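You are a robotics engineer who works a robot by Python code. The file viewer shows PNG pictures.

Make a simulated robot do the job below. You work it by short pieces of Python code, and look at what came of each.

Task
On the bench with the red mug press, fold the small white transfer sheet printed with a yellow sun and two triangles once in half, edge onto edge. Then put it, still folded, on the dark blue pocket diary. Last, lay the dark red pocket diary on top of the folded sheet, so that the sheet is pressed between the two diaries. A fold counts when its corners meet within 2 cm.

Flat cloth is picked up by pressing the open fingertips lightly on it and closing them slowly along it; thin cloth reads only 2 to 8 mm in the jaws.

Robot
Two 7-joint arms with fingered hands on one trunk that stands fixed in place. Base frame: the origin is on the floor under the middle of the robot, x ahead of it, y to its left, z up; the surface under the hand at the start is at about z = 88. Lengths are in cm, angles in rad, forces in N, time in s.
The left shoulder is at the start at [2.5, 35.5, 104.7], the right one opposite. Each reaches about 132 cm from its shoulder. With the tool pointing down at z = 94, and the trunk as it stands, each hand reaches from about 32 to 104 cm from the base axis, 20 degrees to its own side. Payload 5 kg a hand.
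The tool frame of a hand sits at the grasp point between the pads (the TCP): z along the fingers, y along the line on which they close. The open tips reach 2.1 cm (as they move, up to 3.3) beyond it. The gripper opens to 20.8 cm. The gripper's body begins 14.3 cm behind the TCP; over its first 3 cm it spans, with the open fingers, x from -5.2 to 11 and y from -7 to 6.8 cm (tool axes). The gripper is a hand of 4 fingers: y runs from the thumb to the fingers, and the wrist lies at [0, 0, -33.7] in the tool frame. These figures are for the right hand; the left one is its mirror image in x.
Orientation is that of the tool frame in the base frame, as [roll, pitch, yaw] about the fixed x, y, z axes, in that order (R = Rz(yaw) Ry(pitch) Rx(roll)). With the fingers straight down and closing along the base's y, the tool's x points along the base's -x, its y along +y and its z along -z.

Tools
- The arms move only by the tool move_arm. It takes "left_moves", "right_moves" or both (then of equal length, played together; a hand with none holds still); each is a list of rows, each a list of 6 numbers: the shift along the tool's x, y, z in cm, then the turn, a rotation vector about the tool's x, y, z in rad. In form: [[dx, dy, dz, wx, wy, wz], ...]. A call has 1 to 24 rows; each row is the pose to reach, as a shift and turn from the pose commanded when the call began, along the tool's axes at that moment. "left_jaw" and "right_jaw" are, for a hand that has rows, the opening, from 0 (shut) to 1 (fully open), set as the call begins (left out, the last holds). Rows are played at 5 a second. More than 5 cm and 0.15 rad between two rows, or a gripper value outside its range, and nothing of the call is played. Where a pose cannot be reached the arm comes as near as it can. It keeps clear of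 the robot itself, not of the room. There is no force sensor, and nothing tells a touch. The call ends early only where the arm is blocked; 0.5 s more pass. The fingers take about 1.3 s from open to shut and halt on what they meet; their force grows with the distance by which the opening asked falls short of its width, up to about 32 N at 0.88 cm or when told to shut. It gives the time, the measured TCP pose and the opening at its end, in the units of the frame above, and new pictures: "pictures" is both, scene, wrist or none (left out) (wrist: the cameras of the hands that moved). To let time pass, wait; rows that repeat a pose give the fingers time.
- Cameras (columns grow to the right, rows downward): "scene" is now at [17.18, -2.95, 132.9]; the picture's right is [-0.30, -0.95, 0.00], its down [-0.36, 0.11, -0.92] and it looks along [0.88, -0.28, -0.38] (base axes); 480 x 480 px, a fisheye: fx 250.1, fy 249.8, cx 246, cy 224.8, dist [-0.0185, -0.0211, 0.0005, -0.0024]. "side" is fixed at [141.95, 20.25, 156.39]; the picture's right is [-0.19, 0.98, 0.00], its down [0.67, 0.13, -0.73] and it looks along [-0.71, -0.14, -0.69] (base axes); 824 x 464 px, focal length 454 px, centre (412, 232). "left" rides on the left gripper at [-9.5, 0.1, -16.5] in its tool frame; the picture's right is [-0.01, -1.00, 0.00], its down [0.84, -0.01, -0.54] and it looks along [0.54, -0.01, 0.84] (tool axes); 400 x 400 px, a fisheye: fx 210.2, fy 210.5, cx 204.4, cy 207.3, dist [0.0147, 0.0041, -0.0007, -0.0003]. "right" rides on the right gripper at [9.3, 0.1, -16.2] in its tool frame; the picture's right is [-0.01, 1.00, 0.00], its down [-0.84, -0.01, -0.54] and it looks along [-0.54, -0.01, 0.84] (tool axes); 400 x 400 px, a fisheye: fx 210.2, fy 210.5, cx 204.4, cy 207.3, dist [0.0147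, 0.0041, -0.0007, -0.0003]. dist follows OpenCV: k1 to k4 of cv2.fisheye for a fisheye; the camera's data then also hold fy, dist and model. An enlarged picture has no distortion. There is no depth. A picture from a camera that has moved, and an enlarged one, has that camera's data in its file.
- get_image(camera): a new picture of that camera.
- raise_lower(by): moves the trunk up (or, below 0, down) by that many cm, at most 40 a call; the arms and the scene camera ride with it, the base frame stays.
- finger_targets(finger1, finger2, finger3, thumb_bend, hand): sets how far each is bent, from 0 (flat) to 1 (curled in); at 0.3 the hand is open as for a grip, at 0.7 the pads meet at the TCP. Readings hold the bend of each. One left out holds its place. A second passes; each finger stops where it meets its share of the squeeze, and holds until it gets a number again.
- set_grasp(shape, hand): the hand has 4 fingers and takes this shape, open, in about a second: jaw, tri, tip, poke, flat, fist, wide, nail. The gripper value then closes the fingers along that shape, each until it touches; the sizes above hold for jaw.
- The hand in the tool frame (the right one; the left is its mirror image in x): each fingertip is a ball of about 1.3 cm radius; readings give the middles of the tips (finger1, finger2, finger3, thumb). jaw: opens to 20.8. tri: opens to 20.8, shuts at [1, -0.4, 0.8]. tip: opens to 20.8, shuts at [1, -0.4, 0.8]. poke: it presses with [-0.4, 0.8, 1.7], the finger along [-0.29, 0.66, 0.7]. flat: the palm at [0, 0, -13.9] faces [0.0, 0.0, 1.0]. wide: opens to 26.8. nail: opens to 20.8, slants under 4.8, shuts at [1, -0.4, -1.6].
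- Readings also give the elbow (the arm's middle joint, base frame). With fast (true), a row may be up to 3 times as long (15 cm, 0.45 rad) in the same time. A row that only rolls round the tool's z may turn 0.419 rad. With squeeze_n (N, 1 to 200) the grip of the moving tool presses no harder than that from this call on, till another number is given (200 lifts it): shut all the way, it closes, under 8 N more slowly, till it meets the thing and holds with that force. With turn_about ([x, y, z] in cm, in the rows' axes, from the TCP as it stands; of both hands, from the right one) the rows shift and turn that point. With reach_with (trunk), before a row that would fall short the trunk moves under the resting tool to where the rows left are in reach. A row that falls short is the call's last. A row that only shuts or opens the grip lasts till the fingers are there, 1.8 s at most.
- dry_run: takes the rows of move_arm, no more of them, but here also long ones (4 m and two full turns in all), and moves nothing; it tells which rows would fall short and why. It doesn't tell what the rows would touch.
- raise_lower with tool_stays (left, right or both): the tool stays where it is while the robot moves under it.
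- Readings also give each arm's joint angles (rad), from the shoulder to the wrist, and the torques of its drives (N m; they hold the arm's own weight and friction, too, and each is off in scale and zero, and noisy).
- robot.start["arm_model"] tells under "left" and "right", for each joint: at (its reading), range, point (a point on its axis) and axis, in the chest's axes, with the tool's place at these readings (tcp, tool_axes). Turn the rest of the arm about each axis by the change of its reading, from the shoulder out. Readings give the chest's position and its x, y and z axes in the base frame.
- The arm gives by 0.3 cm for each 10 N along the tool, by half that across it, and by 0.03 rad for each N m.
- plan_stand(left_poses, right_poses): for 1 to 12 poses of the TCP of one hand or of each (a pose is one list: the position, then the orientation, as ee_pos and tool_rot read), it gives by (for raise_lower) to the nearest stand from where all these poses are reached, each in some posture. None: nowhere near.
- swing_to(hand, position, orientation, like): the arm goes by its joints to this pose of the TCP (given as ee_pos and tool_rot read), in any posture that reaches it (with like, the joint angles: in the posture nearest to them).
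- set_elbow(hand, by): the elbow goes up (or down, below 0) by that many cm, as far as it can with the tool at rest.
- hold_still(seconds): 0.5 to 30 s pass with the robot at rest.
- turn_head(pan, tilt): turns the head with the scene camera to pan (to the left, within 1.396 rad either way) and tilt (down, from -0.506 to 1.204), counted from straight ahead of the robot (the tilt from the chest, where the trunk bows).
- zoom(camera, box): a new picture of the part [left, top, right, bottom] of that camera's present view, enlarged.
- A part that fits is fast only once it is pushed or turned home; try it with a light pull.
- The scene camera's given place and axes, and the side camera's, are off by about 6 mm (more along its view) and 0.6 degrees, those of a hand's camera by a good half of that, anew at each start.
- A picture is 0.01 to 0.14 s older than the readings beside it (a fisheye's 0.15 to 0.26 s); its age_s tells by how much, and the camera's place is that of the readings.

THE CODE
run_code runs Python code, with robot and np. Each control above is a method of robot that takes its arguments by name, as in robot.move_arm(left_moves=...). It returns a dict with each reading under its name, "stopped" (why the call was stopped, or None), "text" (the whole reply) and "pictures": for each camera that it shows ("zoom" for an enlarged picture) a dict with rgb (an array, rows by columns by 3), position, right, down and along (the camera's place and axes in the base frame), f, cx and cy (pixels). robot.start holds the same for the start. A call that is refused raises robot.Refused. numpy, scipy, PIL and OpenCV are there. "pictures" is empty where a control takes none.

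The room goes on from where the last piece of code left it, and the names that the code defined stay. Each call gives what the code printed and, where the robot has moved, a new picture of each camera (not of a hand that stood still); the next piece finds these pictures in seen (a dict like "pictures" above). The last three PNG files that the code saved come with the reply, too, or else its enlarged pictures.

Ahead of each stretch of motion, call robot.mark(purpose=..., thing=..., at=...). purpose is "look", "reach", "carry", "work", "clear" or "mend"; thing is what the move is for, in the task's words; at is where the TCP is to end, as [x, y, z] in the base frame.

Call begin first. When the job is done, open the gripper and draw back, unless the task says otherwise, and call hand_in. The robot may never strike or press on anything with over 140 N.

Request:
begin()

```text
The code runs in /workdir/runs/start0.
clock: 0.0
left_ee_pos: [68.29, 34.02, 112.13]
left_tool_rot: [3.141, 0.001, -3.102]
left_opening: 20.78
left_shape: jaw
left_bend: [0.3, 0.3, 0.3, 0.3]
left_fingertips: [[-2.89, 11.65, 0.84], [2.85, 11.74, 0.85], [2.95, -11.73, 0.81], [-2.96, -11.68, 0.79]]
left_joint angles: [2.075, 0.679, -1.457, 1.473, -1.206, 2.011, -0.634]
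left_joint torques: [56.74, -12.43, 21.66, -4.42, 1.05, -0.85, 0.79]
left_elbow: [39.22, 64.61, 124.83]
right_ee_pos: [74.71, -21.62, 115.18]
right_tool_rot: [-3.142, -0.001, -3.107]
right_opening: 20.79
right_shape: jaw
right_bend: [0.3, 0.3, 0.3, 0.3]
right_fingertips: [[2.88, 11.54, 0.9], [-2.87, 11.52, 0.83], [-2.97, -11.6, 0.91], [2.97, -11.72, 0.78]]
right_joint angles: [2.075, 0.391, -1.457, 1.166, -1.246, 2.011, 2.407]
right_joint torques: [62.5, 0.68, 19.91, -4.58, 0.06, -0.02, -0.22]
right_elbow: [44.91, -51.5, 127.83]
trunk travel left (down, up): [-42.5, 19.6]
chest position: [0.51, 0.05, 104.75]
chest axes: [[0.9998, 0.0, -0.0183], [0.0, 1.0, 0.0], [0.0183, 0.0, 0.9998]]
head pan, tilt: [-0.305, 0.391]
at 0 s; pictures: scene, right, left, side
```

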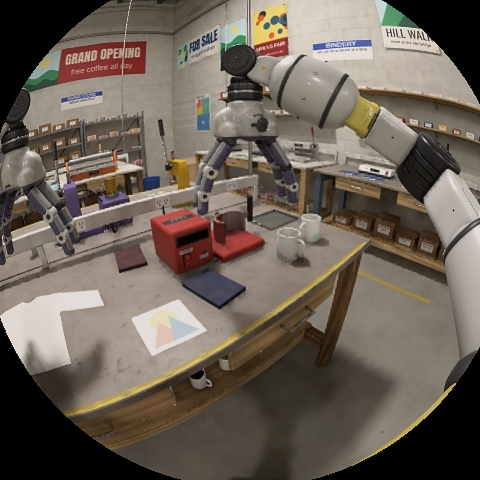

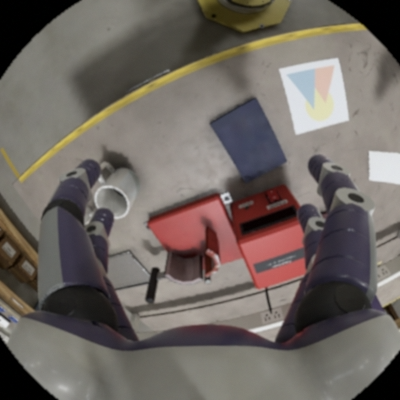

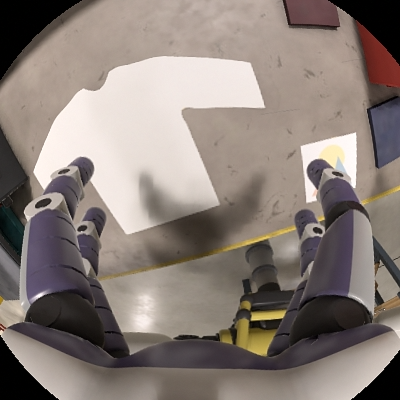

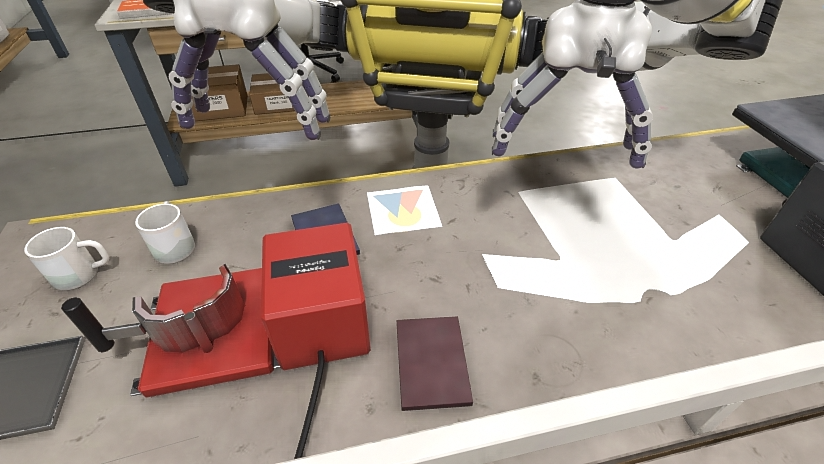

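```python
print(robot.start.keys())
for k,v in robot.start['pictures'].items():
    print(k,{a:(b if a!='rgb' else b.shape) for a,b in v.items()})
print(robot.start['arm_model'])
z1=robot.zoom(camera='side',box=[280,160,460,270])
z2=robot.zoom(camera='scene',box=[110,240,270,380])
z3=robot.zoom(camera='side',box=[360,295,510,425])
for z in (z1,z2,z3):
    print({a:(b if a!='rgb' else b.shape) for a,b in z['pictures']['zoom'].items()})
```

```text
dict_keys(['stopped', 'text', 'clock', 'left_ee_pos', 'left_tool_rot', 'left_opening', 'left_shape', 'left_bend', 'left_fingertips', 'left_joint angles', 'left_joint torques', 'left_elbow', 'right_ee_pos', 'right_tool_rot', 'right_opening', 'right_shape', 'right_bend', 'right_fingertips', 'right_joint angles', 'right_joint torques', 'right_elbow', 'trunk travel left (down, up)', 'chest position', 'chest axes', 'head pan, tilt', 'pictures', 'arm_model'])
scene {'position': array([ 17.18,  -2.95, 132.9 ]), 'right': array([-0.3002, -0.9539,  0.    ]), 'down': array([-0.3628,  0.1142, -0.9249]), 'along': array([ 0.8822, -0.2776, -0.3803]), 'f': 250.1, 'cx': 246.0, 'cy': 224.8, 'fy': 249.8, 'dist': array([-0.0185, -0.0211,  0.0005, -0.0024]), 'model': 'fisheye', 'age_s': 0.23, 'rgb': (480, 480, 3)}
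right {'position': array([ 65.54, -21.81, 131.41]), 'right': array([-2.250e-02,  9.997e-01,  4.000e-04]), 'down': array([0.8423, 0.0187, 0.5387]), 'along': array([ 0.5385,  0.0125, -0.8425]), 'f': 210.2, 'cx': 204.4, 'cy': 207.3, 'fy': 210.5, 'dist': array([ 0.0147,  0.0041, -0.0007, -0.0003]), 'model': 'fisheye', 'age_s': 0.207, 'rgb': (400, 400, 3)}
left {'position': array([ 77.75,  34.57, 128.75]), 'right': array([ 5.100e-02, -9.987e-01, -3.000e-04]), 'down': array([-0.8409, -0.0432,  0.5394]), 'along': array([-0.5387, -0.0272, -0.8421]), 'f': 210.2, 'cx': 204.4, 'cy': 207.3, 'fy': 210.5, 'dist': array([ 0.0147,  0.0041, -0.0007, -0.0003]), 'model': 'fisheye', 'age_s': 0.165, 'rgb': (400, 400, 3)}
side {'position': array([141.95,  20.25, 156.39]), 'right': array([-0.1929,  0.9812,  0.    ]), 'down': array([ 0.6725,  0.1322, -0.7282]), 'along': array([-0.7145, -0.1405, -0.6853]), 'f': 453.6, 'cx': 412.0, 'cy': 232.0, 'age_s': 0.079, 'rgb': (464, 824, 3)}
{'left': {'at': [2.07537, 0.67858, -1.457, 1.47271, -1.20532, 2.00992, -0.6339], 'range': [[-1.15192, 2.96706], [-0.40143, 2.56563], [-2.56563, 2.56563], [0.03491, 2.51327], [-2.86234, 2.86234], [-2.00713, 2.00713], [-3.00197, 3.00197]], 'point': [[2.0, 26.86, 0.0], [2.0, 35.53, 0.0], [12.42, 45.13, 5.75], [38.56, 64.64, 20.66], [49.26, 56.59, 28.47], [67.03, 33.93, 42.41], [67.13, 33.93, 36.91]], 'axis': [[0.0, -1.0, 0.0], [-0.4833, 0.0, 0.8754], [-0.6815, -0.6277, -0.3763], [0.5426, -0.0884, -0.8353], [-0.5555, 0.7082, -0.4358], [0.7824, 0.6226, 0.0145], [-0.0187, 0.0002, 0.9998]], 'slides': [False, False, False, False, False, False, False], 'tcp': [67.66, 33.93, 8.7], 'tool_axes': [[-0.9991, -0.0381, -0.0187], [-0.038, 0.9993, -0.0009], [0.0187, -0.0002, -0.9998]]}, 'right': {'at': [2.07607, 0.39095, -1.45718, 1.16571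, -1.24651, 2.00992, 2.40751], 'range': [[-1.15192, 2.96706], [-0.40143, 2.56563], [-2.56563, 2.56563], [0.03491, 2.51327], [-2.86234, 2.86234], [-2.00713, 2.00713], [-3.00197, 3.00197]], 'point': [[2.0, -26.86, 0.0], [2.0, -35.53, 0.0], [14.37, -41.36, 6.84], [44.26, -51.54, 23.85], [55.25, -43.74, 31.53], [73.57, -21.54, 45.47], [73.67, -21.54, 39.97]], 'axis': [[0.0, -1.0, 0.0], [0.4839, 0.0, -0.8751], [0.8091, -0.3811, 0.4474], [-0.5186, -0.1048, 0.8486], [0.573, 0.694, 0.4359], [-0.7668, 0.6418, -0.0139], [0.0183, 0.0003, -0.9998]], 'slides': [False, False, False, False, False, False, False], 'tcp': [74.19, -21.53, 11.76], 'tool_axes': [[-0.9991, -0.0373, -0.0183], [-0.0373, 0.9993, -0.0004], [0.0183, 0.0003, -0.9998]]}}
{'position': array([141.95,  20.25, 156.39]), 'right': array([-0.1929,  0.9812,  0.    ]), 'down': array([ 0.6725,  0.1322, -0.7282]), 'along': array([-0.7145, -0.1405, -0.6853]), 'f': 1913.6, 'cx': 589.2, 'cy': 303.7, 'age_s': 0.079, 'rgb': (464, 824, 3)}
{'position': array([ 17.18,  -2.95, 132.9 ]), 'right': array([-0.3002, -0.9539,  0.    ]), 'down': array([-0.3628,  0.1142, -0.9249]), 'along': array([ 0.8822, -0.2776, -0.3803]), 'f': 559.9, 'cx': 416.7, 'cy': -15.5, 'age_s': 0.23, 'rgb': (480, 480, 3)}
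{'position': array([141.95,  20.25, 156.39]), 'right': array([-0.1929,  0.9812,  0.    ]), 'down': array([ 0.6725,  0.1322, -0.7282]), 'along': array([-0.7145, -0.1405, -0.6853]), 'f': 1619.2, 'cx': 329.9, 'cy': -224.9, 'age_s': 0.079, 'rgb': (464, 824, 3)}
at 0 s; pictures: 002_zoom.png, 003_zoom.png, 004_zoom.png
```

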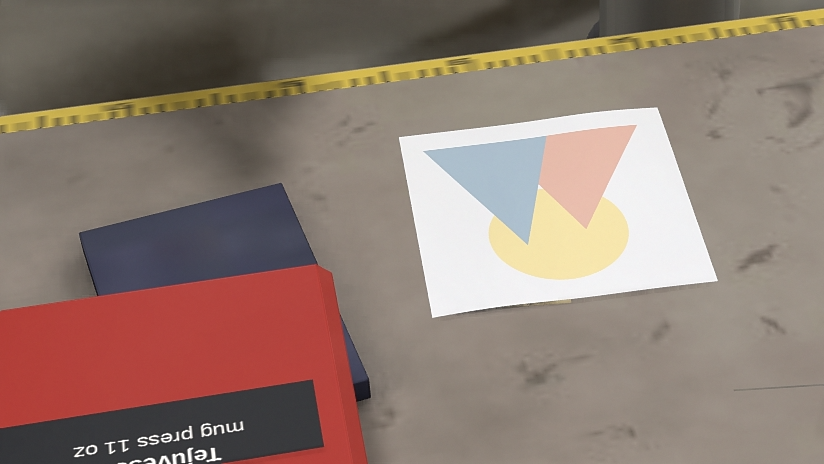

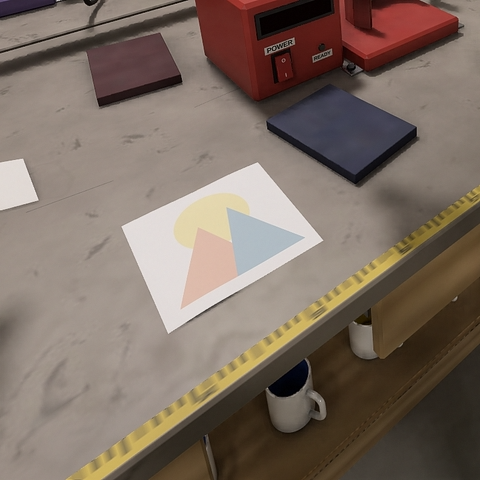

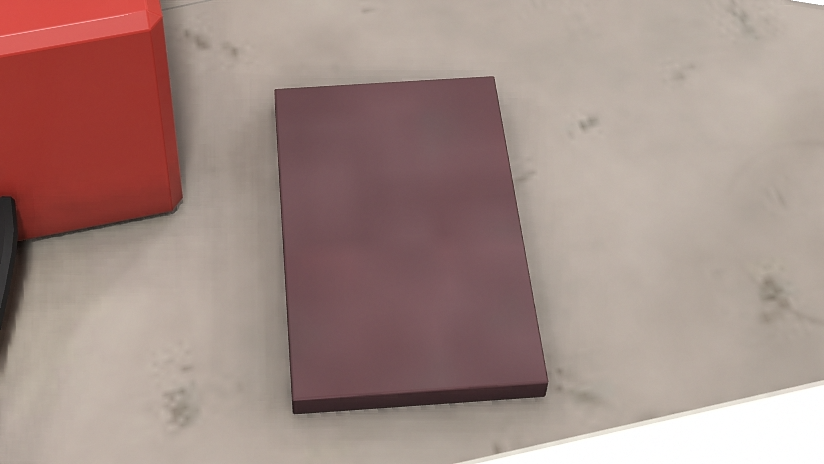

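```python
import cv2
from PIL import Image
from scipy.spatial.transform import Rotation as Rot
np.set_printoptions(precision=2,suppress=True,linewidth=160)
def ray(c,u,v):
    fx=c['f'];fy=c.get('fy',fx)
    if c.get('model')=='fisheye':
        K=np.array([[fx,0,c['cx']],[0,fy,c['cy']],[0,0,1.]])
        x=(u-c['cx'])/fx;y=(v-c['cy'])/fy
        td=np.hypot(x,y);k=c['dist'];t=td
        for i in range(30):
            t=td/(1+k[0]*t**2+k[1]*t**4+k[2]*t**6+k[3]*t**8)
        s=np.sin(t)/max(td,1e-9)
        d=np.array([x*s,y*s,np.cos(t)])
    else:
        d=np.array([(u-c['cx'])/fx,(v-c['cy'])/fy,1.])
    w=d[0]*np.array(c['right'])+d[1]*np.array(c['down'])+d[2]*np.array(c['along'])
    return np.array(c['position'],float),w/np.linalg.norm(w)
def proj(c,P):
    q=np.array(P,float)-c['position']
    x,y,z=q@c['right'],q@c['down'],q@c['along']
    fx=c['f'];fy=c.get('fy',fx)
    if c.get('model')=='fisheye':
        r=np.hypot(x,y);t=np.arctan2(r,z);k=c['dist']
        td=t*(1+k[0]*t**2+k[1]*t**4+k[2]*t**6+k[3]*t**8)
        return np.array([c['cx']+fx*td*x/max(r,1e-9),c['cy']+fy*td*y/max(r,1e-9)])
    return np.array([c['cx']+fx*x/z,c['cy']+fy*y/z])
def onz(c,u,v,z):
    o,d=ray(c,u,v);return o+d*(z-o[2])/d[2]
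def tri(obs):
    A=np.zeros((3,3));b=np.zeros(3);R=[]
    for c,u,v in obs:
        o,d=ray(c,u,v);M=np.eye(3)-np.outer(d,d);A+=M;b+=M@o;R.append((o,M))
    p=np.linalg.solve(A,b)
    return p,[round(float(np.linalg.norm(M@(p-o))),2) for o,M in R]
Z1,Z2,Z3=[z['pictures']['zoom'] for z in (z1,z2,z3)]
S=robot.start['pictures']
for name,a,b in [('sheet near right',(399,137),(323,240)),('near left',(657,107),(168,333)),('far left',(718,281),(122,227)),('far right',(432,318),(258,163)),
   ('blue near left top',(281,183),(358,176)),('blue near right top',(79,233),(417,127)),('blue far left top',(369,380),(266,120))]:
    print(name,tri([(Z1,*a),(Z2,*b)]), onz(Z1,*a,88),onz(Z2,*b,88))
for name,a,b in [('red near right',(275,90),(181,75)),('red near left',(494,77),(97,98)),('far left',(548,382),(87,51)),('far right',(292,401),(160,33))]:
    print(name,tri([(Z3,*a),(Z2,*b)]))
zr=robot.zoom(camera='right',box=[200,40,370,210])
zl=robot.zoom(camera='left',box=[270,80,400,210])
zs=robot.zoom(camera='scene',box=[125,285,215,375])
ZR,ZL,ZS=[z['pictures']['zoom'] for z in (zr,zl,zs)]
```

```text
sheet near right (array([59.68, -6.78, 88.51]), [0.19, 0.19]) [59.04 -7.19 88.  ] [60.09 -6.63 88.  ]
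near left (array([53.93,  7.06, 88.43]), [0.09, 0.09]) [53.39  6.88 88.  ] [54.27  7.25 88.  ]
far left (array([67.77, 12.66, 88.17]), [0.08, 0.08]) [67.62 12.57 88.  ] [67.96 12.8  88.  ]
far right (array([73.55, -1.23, 88.27]), [0.22, 0.22]) [73.27 -1.54 88.  ] [73.82 -1.01 88.  ]
blue near left top (array([ 66.23, -11.66,  89.67]), [0.11, 0.11]) [ 64.31 -12.57  88.  ] [ 68.07 -11.88  88.  ]
blue near right top (array([ 72.53, -20.6 ,  89.86]), [0.23, 0.23]) [ 70.49 -22.03  88.  ] [ 74.77 -21.11  88.  ]
blue far left top (array([79.84, -2.68, 89.71]), [0.22, 0.22]) [78.24 -3.51 88.  ] [82.23 -2.45 88.  ]
red near right (array([95.18,  8.5 , 89.43]), [0.24, 0.24])
red near left (array([92.24, 19.09, 89.41]), [0.18, 0.18])
far left (array([107.66,  23.34,  89.23]), [0.21, 0.21])
far right (array([110.7 ,  12.78,  89.37]), [0.32, 0.32])
at 0 s; pictures: 005_zoom.png, 006_zoom.png, 007_zoom.png
```

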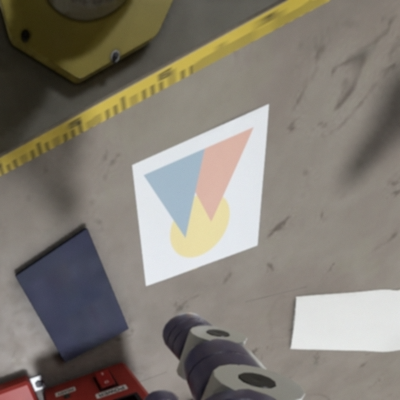

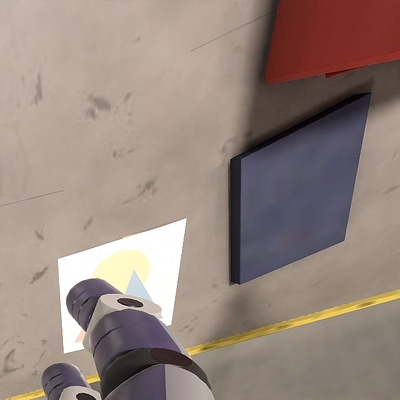

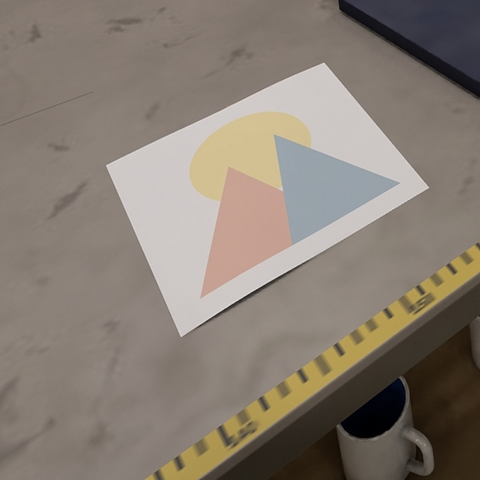

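```python
za=robot.zoom(camera='side',box=[360,178,450,240])
zb=robot.zoom(camera='scene',box=[145,320,215,365])
zc=robot.zoom(camera='left',box=[295,125,365,195])
```

```text
at 0 s; pictures: 008_zoom.png, 009_zoom.png, 010_zoom.png
```

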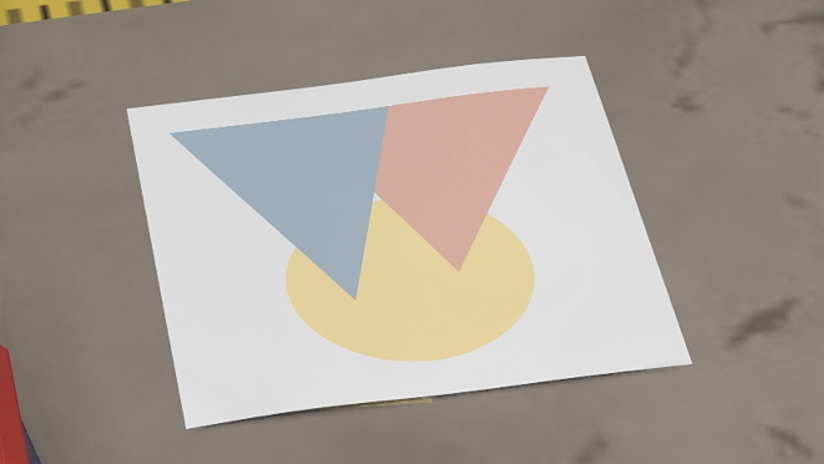

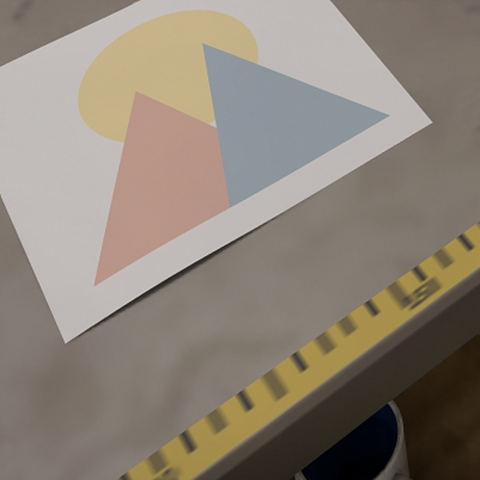

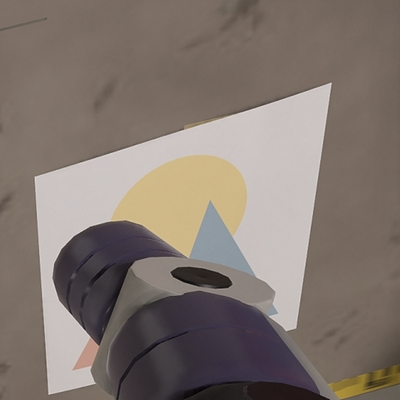

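```python
def up(c,k=2,name='a.png'):
    im=Image.fromarray(c['rgb']);im=im.resize((im.width*k,im.height*k),Image.LANCZOS);im.save(name)
zd=robot.zoom(camera='scene',box=[100,180,280,360])['pictures']['zoom']
ze=robot.zoom(camera='scene',box=[130,300,290,460])['pictures']['zoom']
zf=robot.zoom(camera='side',box=[0,150,560,464])['pictures']['zoom']
up(zd,2,'a.png');up(ze,2,'b.png');up(zf,1,'c.png')
```

```text
at 0 s; pictures: a.png, b.png, c.png
```

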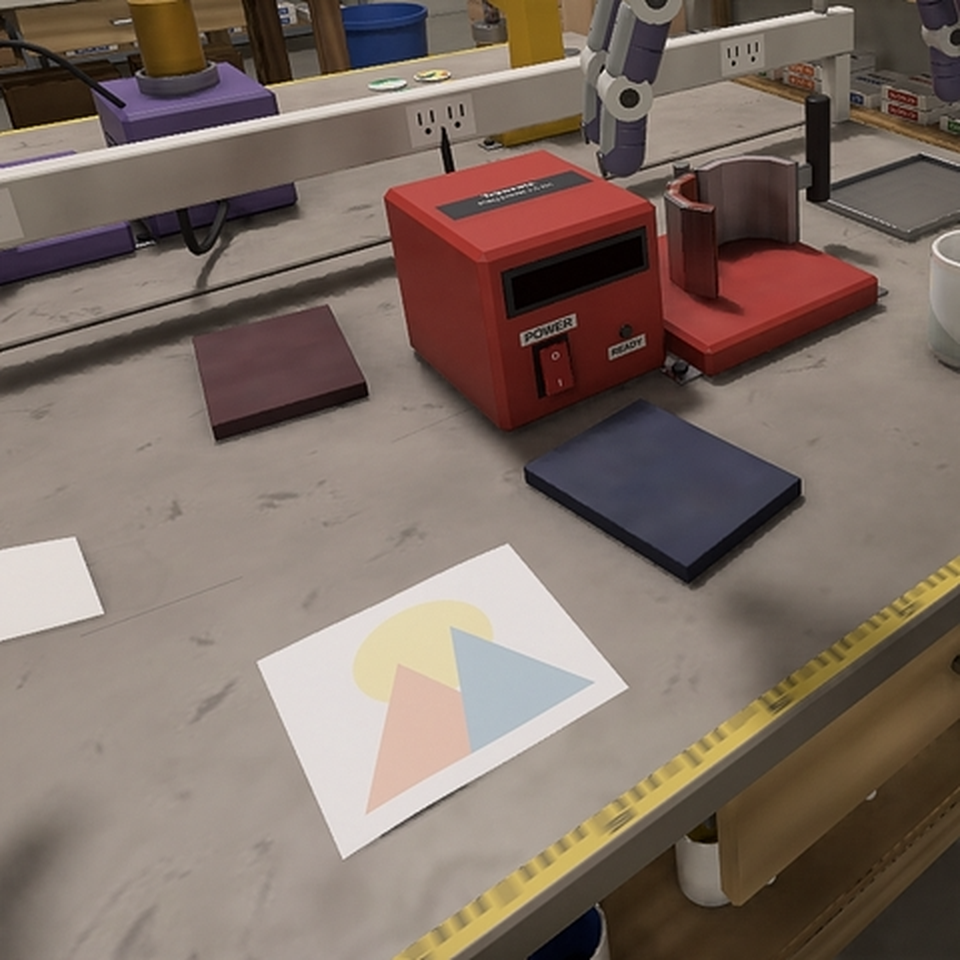

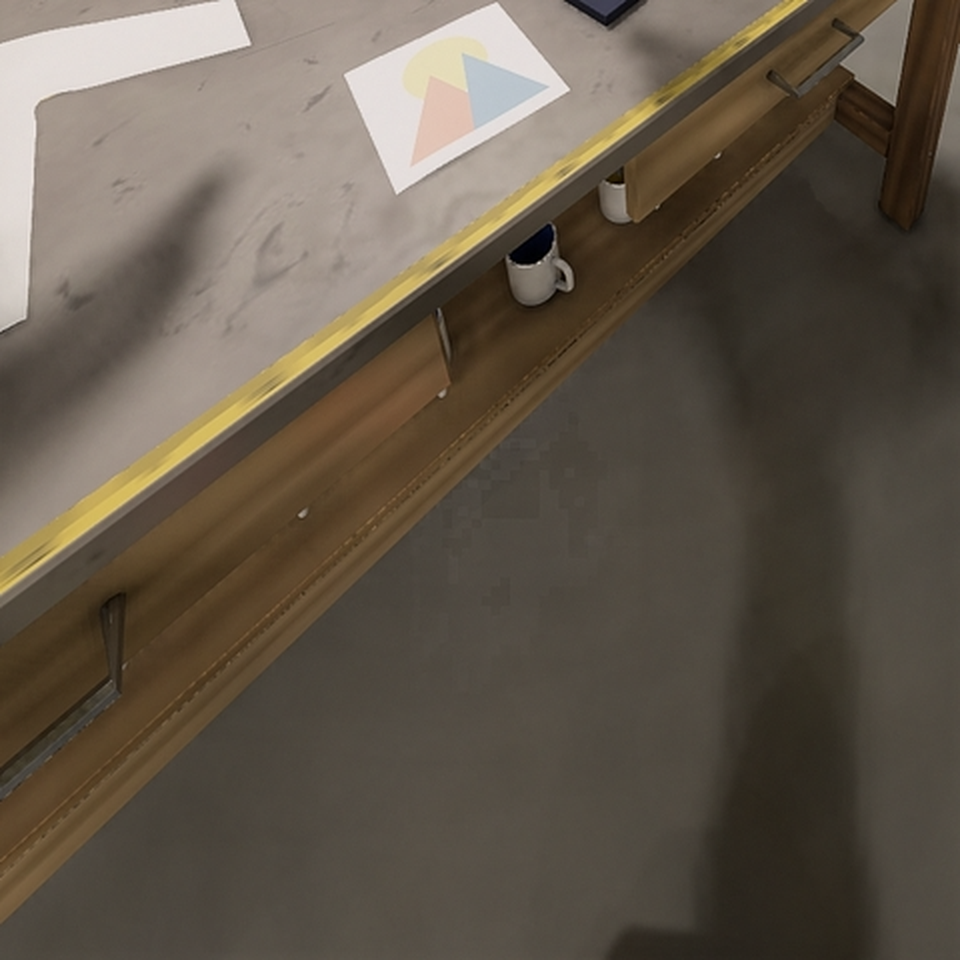

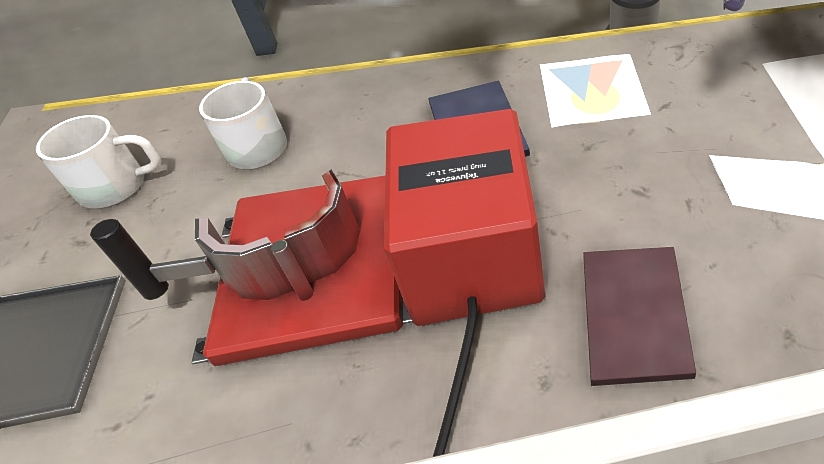

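```python
ZT=88.2
print('bench edge (outer side of the tape)')
for p in [(394,960),(960,557)]: print('inner tape',onz(zd,p[0]/2,p[1]/2,ZT))
for p in [(437,960),(960,578)]: print('outer tape',onz(zd,p[0]/2,p[1]/2,ZT))
for p in [(450,960),(960,586)]: print('edge',onz(zd,p[0]/2,p[1]/2,ZT))
for p in [(0,117),(824,9)]: print('side outer',onz(Z1,*p,ZT))
for p in [(0,133),(824,24)]: print('side inner',onz(Z1,*p,ZT))
print('press top corners')
for a,b in [((487,255),(517,111)),((655,205),(387,127)),((385,190),(535,226)),((545,150),(385,247)),((413,347),(545,298))]:
    print(tri([(zd,a[0]/2,a[1]/2),(zf,*b)]))
print('press front bottom',onz(zd,507/2,430/2,88.6),onz(zd,664/2,366/2,88.6))
print('blue',[onz(zd,p[0]/2,p[1]/2,89.75) for p in [(690,569),(801,478),(642,399),(524,466)]])
print('blue bottom',[onz(zd,p[0]/2,p[1]/2,ZT) for p in [(690,583),(802,493),(526,481)]])
print('rail: side upper edge rays')
for z in (96,98,100,102,104,106):
    print(z,[onz(zf,*p,z) for p in [(410,462),(824,370)]],[onz(zd,p[0]/2,p[1]/2,z) for p in [(0,178),(580,66)]])
print('mugs',tri([(S['scene'],289,233),(S['side'],158,216)]),tri([(S['scene'],311,217),(S['side'],52,242)]))
# top view mosaic
def topview(c,z,x0,x1,y0,y1,k=20):
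    xs=np.arange(x1,x0,-1/k);ys=np.arange(y1,y0,-1/k)
    X,Y=np.meshgrid(xs,ys,indexing='ij')
    q=np.stack([X,Y,np.full_like(X,z)],-1)-c['position']
    x,y,zz=q@c['right'],q@c['down'],q@c['along']
    fx=c['f'];fy=c.get('fy',fx)
    if c.get('model')=='fisheye':
        r=np.hypot(x,y);t=np.arctan2(r,zz);kk=c['dist']
        td=t*(1+kk[0]*t**2+kk[1]*t**4+kk[2]*t**6+kk[3]*t**8)
        u=c['cx']+fx*td*x/r;v=c['cy']+fy*td*y/r
    else: u=c['cx']+fx*x/zz;v=c['cy']+fy*y/zz
    return cv2.remap(c['rgb'],u.astype('f4'),v.astype('f4'),cv2.INTER_CUBIC)
a=topview(Z1,ZT,45,85,-20,20,12);b=topview(zd,ZT,45,85,-20,20,12);c=topview(ZR,ZT,45,85,-20,20,12)
Image.fromarray(np.hstack([a,b,c])).save('a.png')
```

```text
bench edge (outer side of the tape)
inner tape [48.72  4.78 88.2 ]
inner tape [ 63.82 -28.15  88.2 ]
outer tape [48.18  3.08 88.2 ]
outer tape [ 62.11 -27.33  88.2 ]
edge [48.02  2.57 88.2 ]
edge [ 61.48 -27.03  88.2 ]
side outer [ 61.94 -30.32  88.2 ]
side outer [41.81 15.44 88.2 ]
side inner [ 63.34 -29.7   88.2 ]
side inner [43.41 15.61 88.2 ]
press top corners
(array([ 86.29,  -1.62, 102.95]), [0.1, 0.1])
(array([ 92.22, -14.91, 103.16]), [0.39, 0.39])
(array([102.41,   5.51, 102.9 ]), [0.31, 0.31])
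(array([108.05,  -7.8 , 103.29]), [0.42, 0.42])
(array([101.71,   5.34,  88.6 ]), [0.23, 0.23])
press front bottom [86.26 -1.56 88.6 ] [ 91.96 -14.51  88.6 ]
blue [array([ 66.11, -11.36,  89.75]), array([ 72.58, -20.38,  89.75]), array([ 85.65, -11.69,  89.75]), array([79.62, -2.51, 89.75])]
blue bottom [array([ 66.66, -11.41,  88.2 ]), array([ 72.95, -20.57,  88.2 ]), array([80.03, -2.52, 88.2 ])]
rail: side upper edge rays
96 [array([123.88,  -0.44,  96.  ]), array([108.56,  34.71,  96.  ])] [array([137.39,  45.91,  96.  ]), array([167.04, -16.43,  96.  ])]
98 [array([124.48,   0.24,  98.  ]), array([109.66,  34.23,  98.  ])] [array([130.88,  43.27,  98.  ]), array([158.92, -15.7 ,  98.  ])]
100 [array([125.08,   0.93, 100.  ]), array([110.77,  33.75, 100.  ])] [array([124.36,  40.62, 100.  ]), array([150.8 , -14.97, 100.  ])]
102 [array([125.67,   1.61, 102.  ]), array([111.87,  33.27, 102.  ])] [array([117.84,  37.97, 102.  ]), array([142.68, -14.24, 102.  ])]
104 [array([126.27,   2.3 , 104.  ]), array([112.98,  32.79, 104.  ])] [array([111.33,  35.32, 104.  ]), array([134.55, -13.51, 104.  ])]
106 [array([126.87,   2.98, 106.  ]), array([114.09,  32.31, 106.  ])] [array([104.81,  32.67, 106.  ]), array([126.43, -12.78, 106.  ])]
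mugs (array([ 86.63, -40.5 ,  98.25]), [0.33, 0.33]) (array([ 96.86, -55.35,  98.55]), [0.02, 0.02])
at 0 s; pictures: a.png
```

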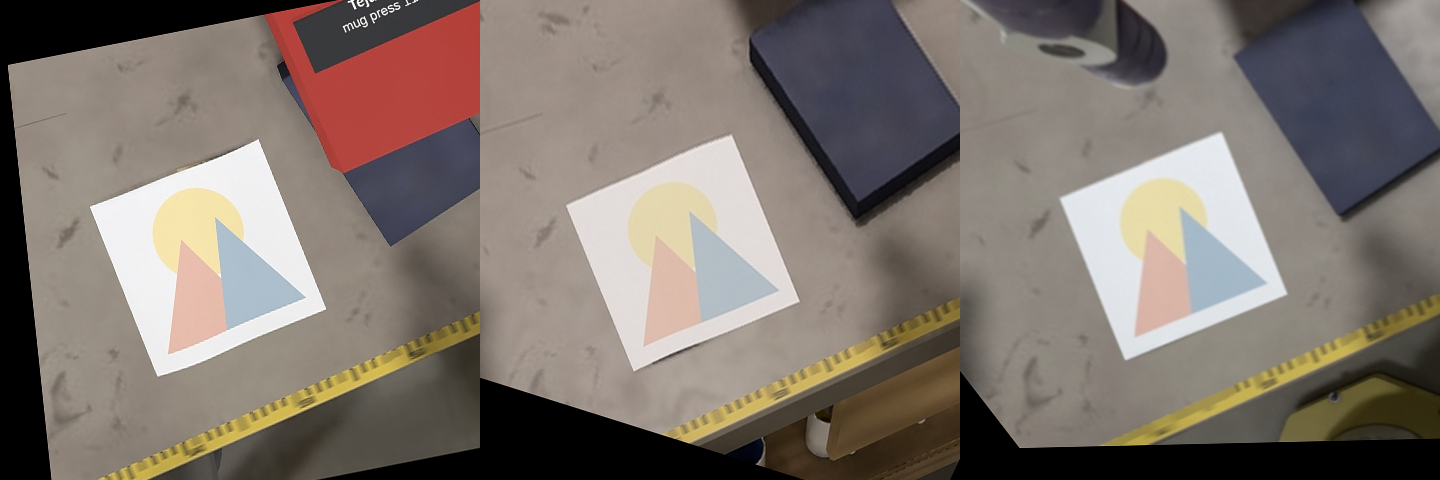

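```python
AZ=np.radians(24.0)
U=np.array([np.cos(AZ),np.sin(AZ),0]);V=np.array([-np.sin(AZ),np.cos(AZ),0]);W=np.array([0,0,1.])
def B(u,v,z): return u*U+v*V+z*W
def uv(p): return np.array([p@U,p@V,p[2]])
def ori(az,tilt,s):
    az=np.radians(az);t=np.radians(tilt);a=np.array([np.cos(az),np.sin(az),0])
    z=np.sin(t)*a-np.cos(t)*W;y=s*(np.cos(t)*a+np.sin(t)*W)
    return np.column_stack([np.cross(y,z),y,z])
def rpy(R): return Rot.from_matrix(R).as_euler('xyz')
def Rm(e): return Rot.from_euler('xyz',e).as_matrix()
last=robot.start
CMD={h:(np.array(last[h+'_ee_pos'],float),Rm(last[h+'_tool_rot'])) for h in('left','right')}
def rows(h,poses):
    p0,R0=CMD[h]
    return [list(map(float,np.r_[R0.T@(p-p0),Rot.from_matrix(R0.T@R).as_rotvec()])) for p,R in poses]
def dry(h,poses):
    r=robot.dry_run(**{h+'_moves':rows(h,poses)});return r
for h in('right','left'):
  for s in(1,-1):
    for t1 in(35,45):
        P=[(B(55,-23.2,100),ori(24,t1,s)),(B(55,-23.2,89),ori(24,t1,s)),(B(44,-23.2,89),ori(24,t1,s)),(B(41,-23.2,93),ori(24,t1-15,s)),(B(45,-23.2,97),ori(24,0,s)),(B(50,-23.2,93),ori(24,-30,s)),(B(51,-23.2,91),ori(24,-45,s)),(B(51,-23.2,91),ori(24,-55,s))]
        try: print(h,s,t1,dry(h,P)['text'])
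        except robot.Refused as e: print(h,s,t1,'refused',e)
```

```text
right 1 35 right hand would fall short: row 1, 2, 3, 4, 5, 6, 7, 8 (row 1: joint 3, 7 at its end (1 is at the shoulder); short by 10.0 cm and 0.436 rad; no clear posture reaches the last pose from here; it does with the tool turned by [0.14, 0.07, -0.209] rad about the base axes; with reach_with the robot looks for a place from which the rows are in reach)
right fingertips at the last pose, as now bent (base frame): [[60.4, 4.6, 80.9], [62.7, -0.6, 80.9], [50.6, -6.1, 99.9], [48.2, -0.8, 100.0]]
right 1 45 right hand would fall short: row 1, 2, 3, 4, 5, 6, 7, 8 (row 1: joint 3, 7 at its end (1 is at the shoulder); short by 10.9 cm and 0.489 rad; no clear posture reaches the last pose from here; it does with the tool turned by [0.14, 0.07, -0.209] rad about the base axes; with reach_with the robot looks for a place from which the rows are in reach)
right fingertips at the last pose, as now bent (base frame): [[60.4, 4.6, 80.9], [62.7, -0.6, 80.9], [50.6, -6.1, 99.9], [48.2, -0.8, 100.0]]
right -1 35 right hand would fall short: row 8 (row 8: joint 6 at its end (1 is at the shoulder); short by 0.0 cm and 0.105 rad; no clear posture reaches the last pose from here; it does with the tool turned by [0.105, -0.244, 0.0] rad about the base axes; with reach_with the robot looks for a place from which the rows are in reach)
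right fingertips at the last pose, as now bent (base frame): [[50.6, -6.1, 99.9], [48.2, -0.8, 99.9], [60.4, 4.6, 80.9], [62.9, -0.6, 80.9]]
right -1 45 right hand would fall short: row 3, 4, 8 (row 3: joint 4 at its end (1 is at the shoulder); short by 2.6 cm and 0.0 rad; no clear posture reaches the last pose from here; it does with the tool turned by [0.105, -0.244, 0.0] rad about the base axes; with reach_with the robot looks for a place from which the rows are in reach)
right fingertips at the last pose, as now bent (base frame): [[50.6, -6.1, 99.9], [48.2, -0.8, 99.9], [60.4, 4.6, 80.9], [62.9, -0.6, 80.9]]
left 1 35 every row is in reach
left fingertips at the last pose, as now bent (base frame): [[62.6, -0.7, 81.0], [60.3, 4.6, 81.0], [48.0, -0.9, 100.2], [50.4, -6.2, 100.2]]
left 1 45 every row is in reach
left fingertips at the last pose, as now bent (base frame): [[62.6, -0.7, 81.0], [60.3, 4.6, 81.0], [48.0, -0.9, 100.2], [50.4, -6.2, 100.2]]
left -1 35 every row is in reach
left fingertips at the last pose, as now bent (base frame): [[48.0, -0.9, 100.2], [50.4, -6.2, 100.2], [62.6, -0.7, 81.0], [60.3, 4.6, 81.0]]
left -1 45 every row is in reach
left fingertips at the last pose, as now bent (base frame): [[48.0, -0.9, 100.2], [50.4, -6.2, 100.2], [62.6, -0.7, 81.0], [60.3, 4.6, 81.0]]
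at 0 s; pictures: scene, side
```

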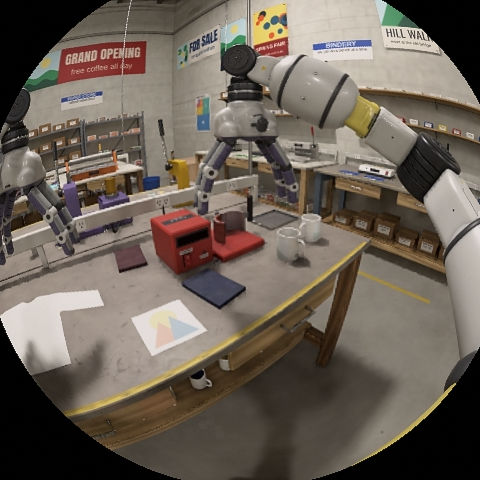

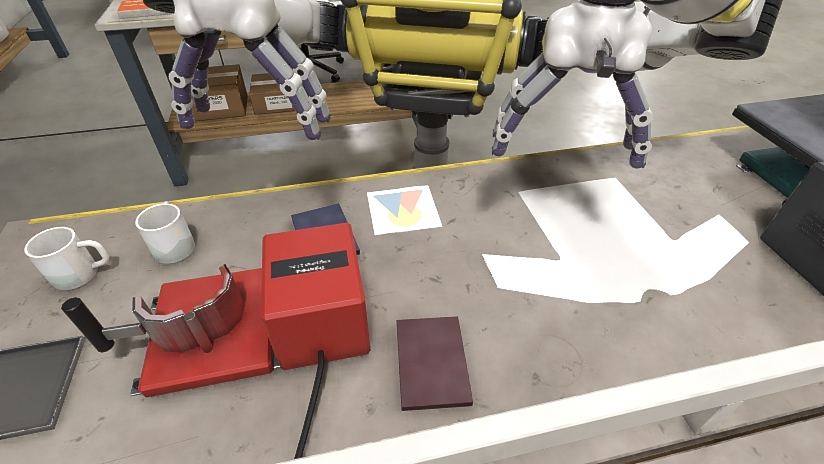

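```python
zh=robot.zoom(camera='side',box=[470,0,690,175])['pictures']['zoom']
ZA,ZB,ZC=[z['pictures']['zoom'] for z in (za,zb,zc)]
def corners_white(c,guess,thr=None):
    return guess
obs={'NR':[(ZA,127,108.5),(ZS,429,187.5),(ZR,132.5,164.5),(ZC,296.5,328)],
     'NL':[(ZA,585,56),(ZS,181,337),(ZR,269,104),(ZC,48.5,394)],
     'FL':[(ZA,692,363.5),(ZS,106,165.5),(ZR,258,245.5),(ZC,34.5,177)],
     'FR':[(ZA,186,429),(ZS,324.5,63),(ZR,145.5,286),(ZC,331.5,82.5)]}
for k,o in obs.items():
    p,e=tri(o);p2,e2=tri(o[2:]);print(k,uv(p),e,'hands only',uv(p2),e2)
for c,pts in [(ZR,[(0,157),(296,0),(0,176),(330,0)]),(ZL,[(185,346),(400,288),(190,357),(400,299)])]:
    print([uv(onz(c,*p,88.1)) for p in pts])
print('drawer ends',[uv(onz(ze,p[0]/2,p[1]/2,84)) for p in [(435,312),(628,163)]])
```

```text
NR [ 52.   -30.44  87.93] [0.69, 0.19, 0.67, 0.89] hands only [ 51.98 -30.32  86.95] [0.54, 0.54]
NL [ 52.51 -15.43  87.76] [0.75, 0.14, 0.81, 0.79] hands only [ 52.53 -15.17  86.82] [0.56, 0.56]
FL [ 67.45 -15.97  87.75] [0.61, 0.16, 0.71, 0.72] hands only [ 67.62 -15.8   86.88] [0.5, 0.5]
FR [ 66.9  -31.03  87.84] [0.57, 0.27, 0.59, 0.8] hands only [ 67.03 -31.02  86.94] [0.48, 0.48]
[array([ 45.68, -45.29,  88.1 ]), array([ 45.93, -14.63,  88.1 ]), array([ 47.31, -45.99,  88.1 ]), array([ 47.19, -11.64,  88.1 ])]
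[array([ 47.71, -31.45,  88.1 ]), array([ 47.32, -57.4 ,  88.1 ]), array([ 45.29, -32.35,  88.1 ]), array([ 45.39, -58.09,  88.1 ])]
drawer ends [array([ 45.42, -14.96,  84.  ]), array([ 45.57, -31.8 ,  84.  ])]
at 0 s; pictures: 023_zoom.png
```

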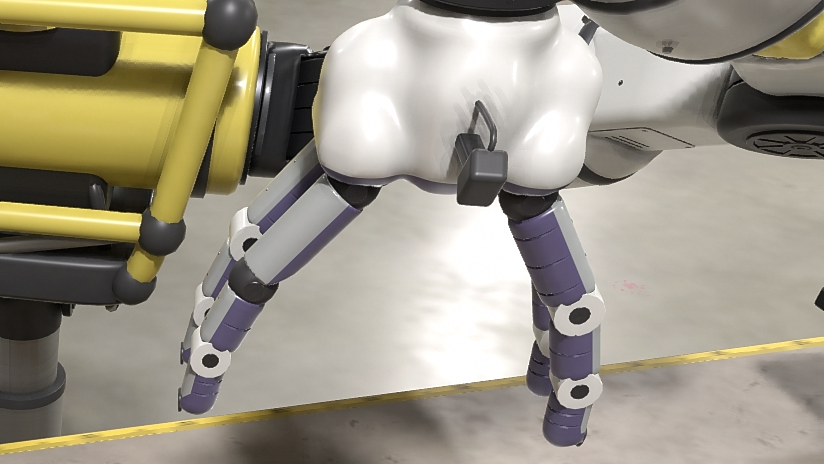

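```python
from scipy.spatial.transform import Slerp
from scipy.interpolate import PchipInterpolator
LOG=[]
def upd(r):
    global last
    last=r;LOG.append(r)
    if r.get('stopped'): print('STOPPED',r['stopped'])
    return r
def meas(h,r=None):
    r=r or last
    return np.array(r[h+'_ee_pos'],float),Rm(r[h+'_tool_rot'])
def tips(h,r=None):
    r=r or last
    p,R=meas(h,r);return np.array([uv(p+R@np.array(t)) for t in r[h+'_fingertips']])
def path(h,wps,step=4.0,ang=0.125,ease=True,n=None):
    P=[CMD[h]]+list(wps)
    d=[max(np.linalg.norm(b[0]-a[0])/step,Rot.from_matrix(a[1].T@b[1]).magnitude()/ang,1e-3) for a,b in zip(P,P[1:])]
    t=np.r_[0,np.cumsum(d)]
    pos=PchipInterpolator(t,np.array([p for p,R in P])) if len(P)>2 else (lambda x:P[0][0]+(P[1][0]-P[0][0])*x/t[-1])
    sl=Slerp(t,Rot.from_matrix(np.array([R for p,R in P])))
    if n is None: n=int(np.ceil(t[-1]))+(2 if ease and t[-1]>3 else 0)
    w=np.ones(n)
    if ease and n>5: w[[0,-1]]=0.4;w[[1,-2]]=0.8
    s=np.minimum(np.cumsum(w)/w.sum()*t[-1],t[-1])
    return [(np.array(pos(x)),sl(x).as_matrix()) for x in s]
def go(left=None,right=None,**kw):
    a={}
    if left: a['left_moves']=rows('left',left)
    if right: a['right_moves']=rows('right',right)
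    r=upd(robot.move_arm(**a,**kw))
    for h,P in(('left',left),('right',right)):
        if P:
            CMD[h]=P[-1];p,R=meas(h)
            print(h,'t',r['clock'],'tcp uvz',uv(p),'err',uv(p-CMD[h][0]),'rot err',np.round(Rot.from_matrix(R@CMD[h][1].T).as_rotvec(),3).tolist(),'open',r[h+'_opening'])
    if 'short' in r['text']: print([l for l in r['text'].split('\n') if 'short' in l])
    return r
robot.mark(purpose='reach',thing='small white transfer sheet',at=[float(x) for x in B(55,-23.2,88.7)])
r=upd(robot.finger_targets(finger1=0.18,finger2=0.18,finger3=0.7,thumb_bend=0.7,hand='left'))
print(r['text'])
```

```text
clock: 1.3
left_ee_pos: [68.29, 34.02, 112.13]
left_tool_rot: [3.141, 0.001, -3.102]
left_opening: 15.37
left_shape: fingers
left_bend: [0.18, 0.18, 0.51, 0.35]
left_fingertips: [[-2.91, 13.7, -0.08], [2.9, 13.71, -0.04], [2.94, -5.81, 1.56], [-2.89, -3.13, 1.85]]
left_joint angles: [2.075, 0.679, -1.457, 1.473, -1.206, 2.011, -0.634]
left_joint torques: [55.89, -12.36, 22.35, -2.96, 0.9, -0.71, 0.91]
left_elbow: [39.22, 64.61, 124.83]
right_ee_pos: [74.71, -21.62, 115.18]
right_tool_rot: [-3.142, -0.001, -3.107]
right_opening: 20.79
right_shape: jaw
right_bend: [0.3, 0.3, 0.3, 0.3]
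right_fingertips: [[2.88, 11.54, 0.9], [-2.87, 11.52, 0.83], [-2.97, -11.6, 0.91], [2.97, -11.72, 0.78]]
right_joint angles: [2.075, 0.391, -1.457, 1.166, -1.246, 2.011, 2.407]
right_joint torques: [61.87, 0.48, 20.1, -4.34, 0.06, -0.05, -0.26]
right_elbow: [44.91, -51.5, 127.83]
trunk travel left (down, up): [-42.5, 19.6]
chest position: [0.51, 0.05, 104.75]
chest axes: [[0.9998, 0.0, -0.0183], [0.0, 1.0, 0.0], [0.0183, 0.0, 0.9998]]
head pan, tilt: [-0.305, 0.391]
at 1 s; pictures: scene, left, side
```

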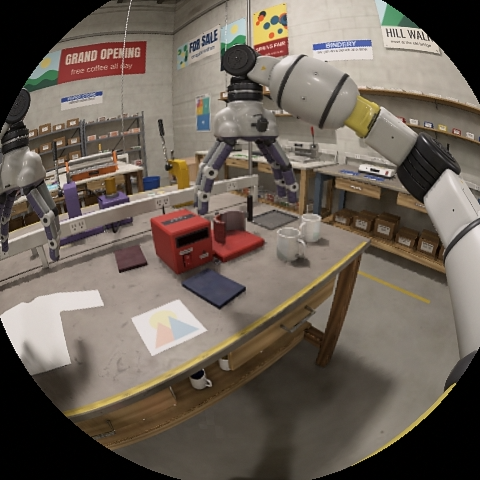

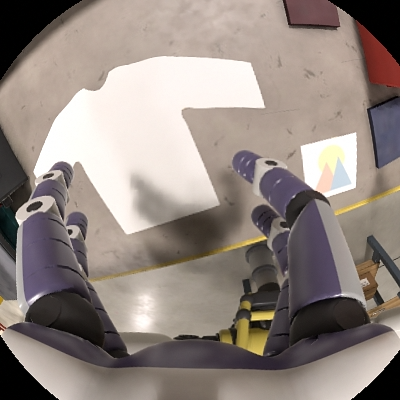

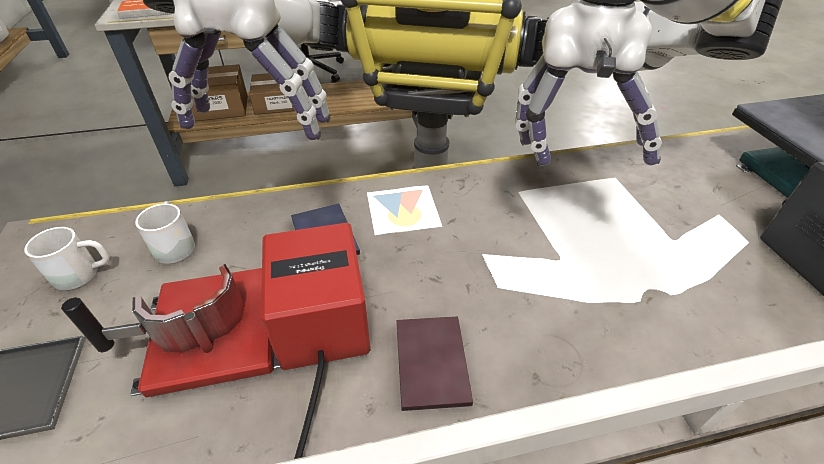

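```python
r=robot.get_image(camera='left');print(r['text']);print(r.keys())
```

```text
taken
dict_keys(['stopped', 'text', 'taken', 'pictures'])
at 1 s; pictures: none, as the robot has not moved
```

```python
TU=np.array([0,-1.3,0.8])  # middle of upper tips in left tool frame (nominal)
def at_tip(u,v,z,tilt,az=24,s=-1,T=None):
    R=ori(az,tilt,s);T=TU if T is None else T
    return (B(u,v,z)-R@T,R)
P=path('left',[(B(62,-12,104),ori(-5,8,-1)),at_tip(56.0,-23.2,95.5,15)])
print(len(P));print(dry('left',P)['text'])
r=go(left=P,pictures='wrist')
print(r['left_bend'],r['left_fingertips'],r['left_joint angles'],r['left_elbow'],r['chest position']);print(tips('left'))
```

```text
18
every row is in reach
left fingertips at the last pose, as now bent (base frame): [[45.9, -1.8, 92.6], [48.2, -7.1, 92.6], [65.9, 0.7, 96.0], [61.1, 4.9, 95.1]]
left t 5.4 tcp uvz [ 54.37 -23.22  96.05] err [-0.17 -0.02  0.11] rot err [0.006, -0.001, 0.005] open 13.5
[0.18, 0.18, 0.7, 0.7] [[-2.91, 13.7, -0.08], [2.9, 13.71, -0.04], [2.82, -1.28, 0.72], [-2.89, -1.35, 0.87]] [2.365, 0.187, -1.918, 1.808, -1.103, 1.361, 1.864] [39.47, 41.65, 139.28] [0.51, 0.05, 104.8]
[[ 41.11 -20.36  92.55]
 [ 41.14 -26.17  92.48]
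 [ 55.8  -26.03  95.68]
 [ 55.88 -20.32  95.58]]
at 5 s; pictures: scene, left, side
```

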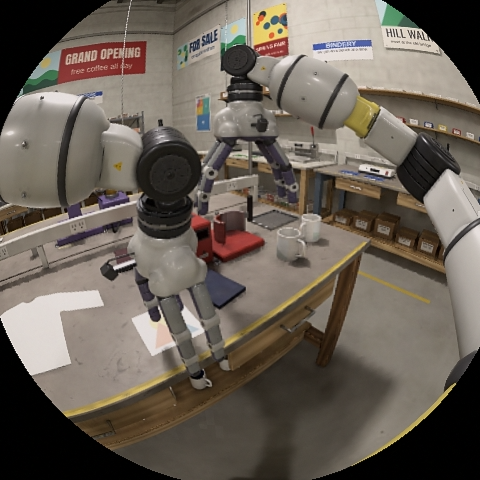

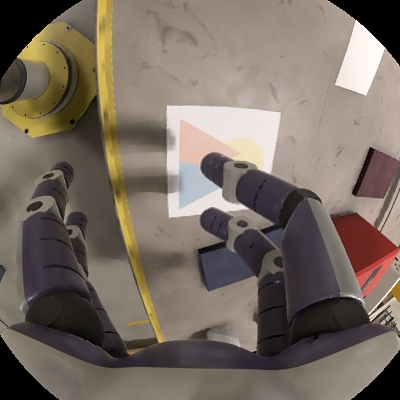

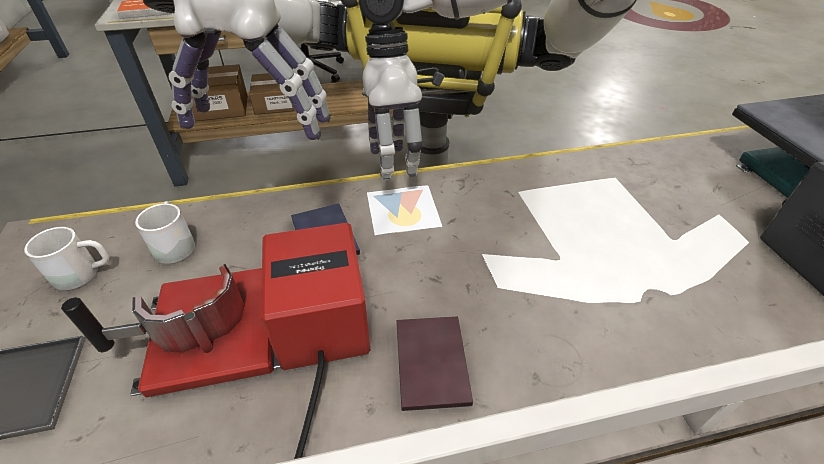

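```python
L1=seen['left']
y1=robot.zoom(camera='left',box=[90,85,290,285])['pictures']['zoom']
y2=robot.zoom(camera='side',box=[350,140,470,245])['pictures']['zoom']
y3=robot.zoom(camera='scene',box=[125,280,245,400])['pictures']['zoom']
def ann(c,pts,name,k=2,rad=None):
    im=cv2.resize(c['rgb'],None,fx=k,fy=k,interpolation=cv2.INTER_CUBIC).copy()
    for P in pts:
        q=proj(c,P)*k
        if not np.all(np.abs(q)<1e4): continue
        cv2.drawMarker(im,(int(q[0]),int(q[1])),(0,255,0),cv2.MARKER_CROSS,9,1)
        if rad:
            rr=c['f']*rad/((P-c['position'])@c['along'])*k
            cv2.circle(im,(int(q[0]),int(q[1])),int(abs(rr)),(0,255,0),1)
    Image.fromarray(im).save(name)
T=[B(*t) for t in tips('left')]
ann(y1,T,'a.png',2,1.3);ann(y2,T,'b.png',1,1.3);ann(y3,T,'c.png',2,1.3)
```

```text
at 5 s; pictures: a.png, b.png, c.png
```

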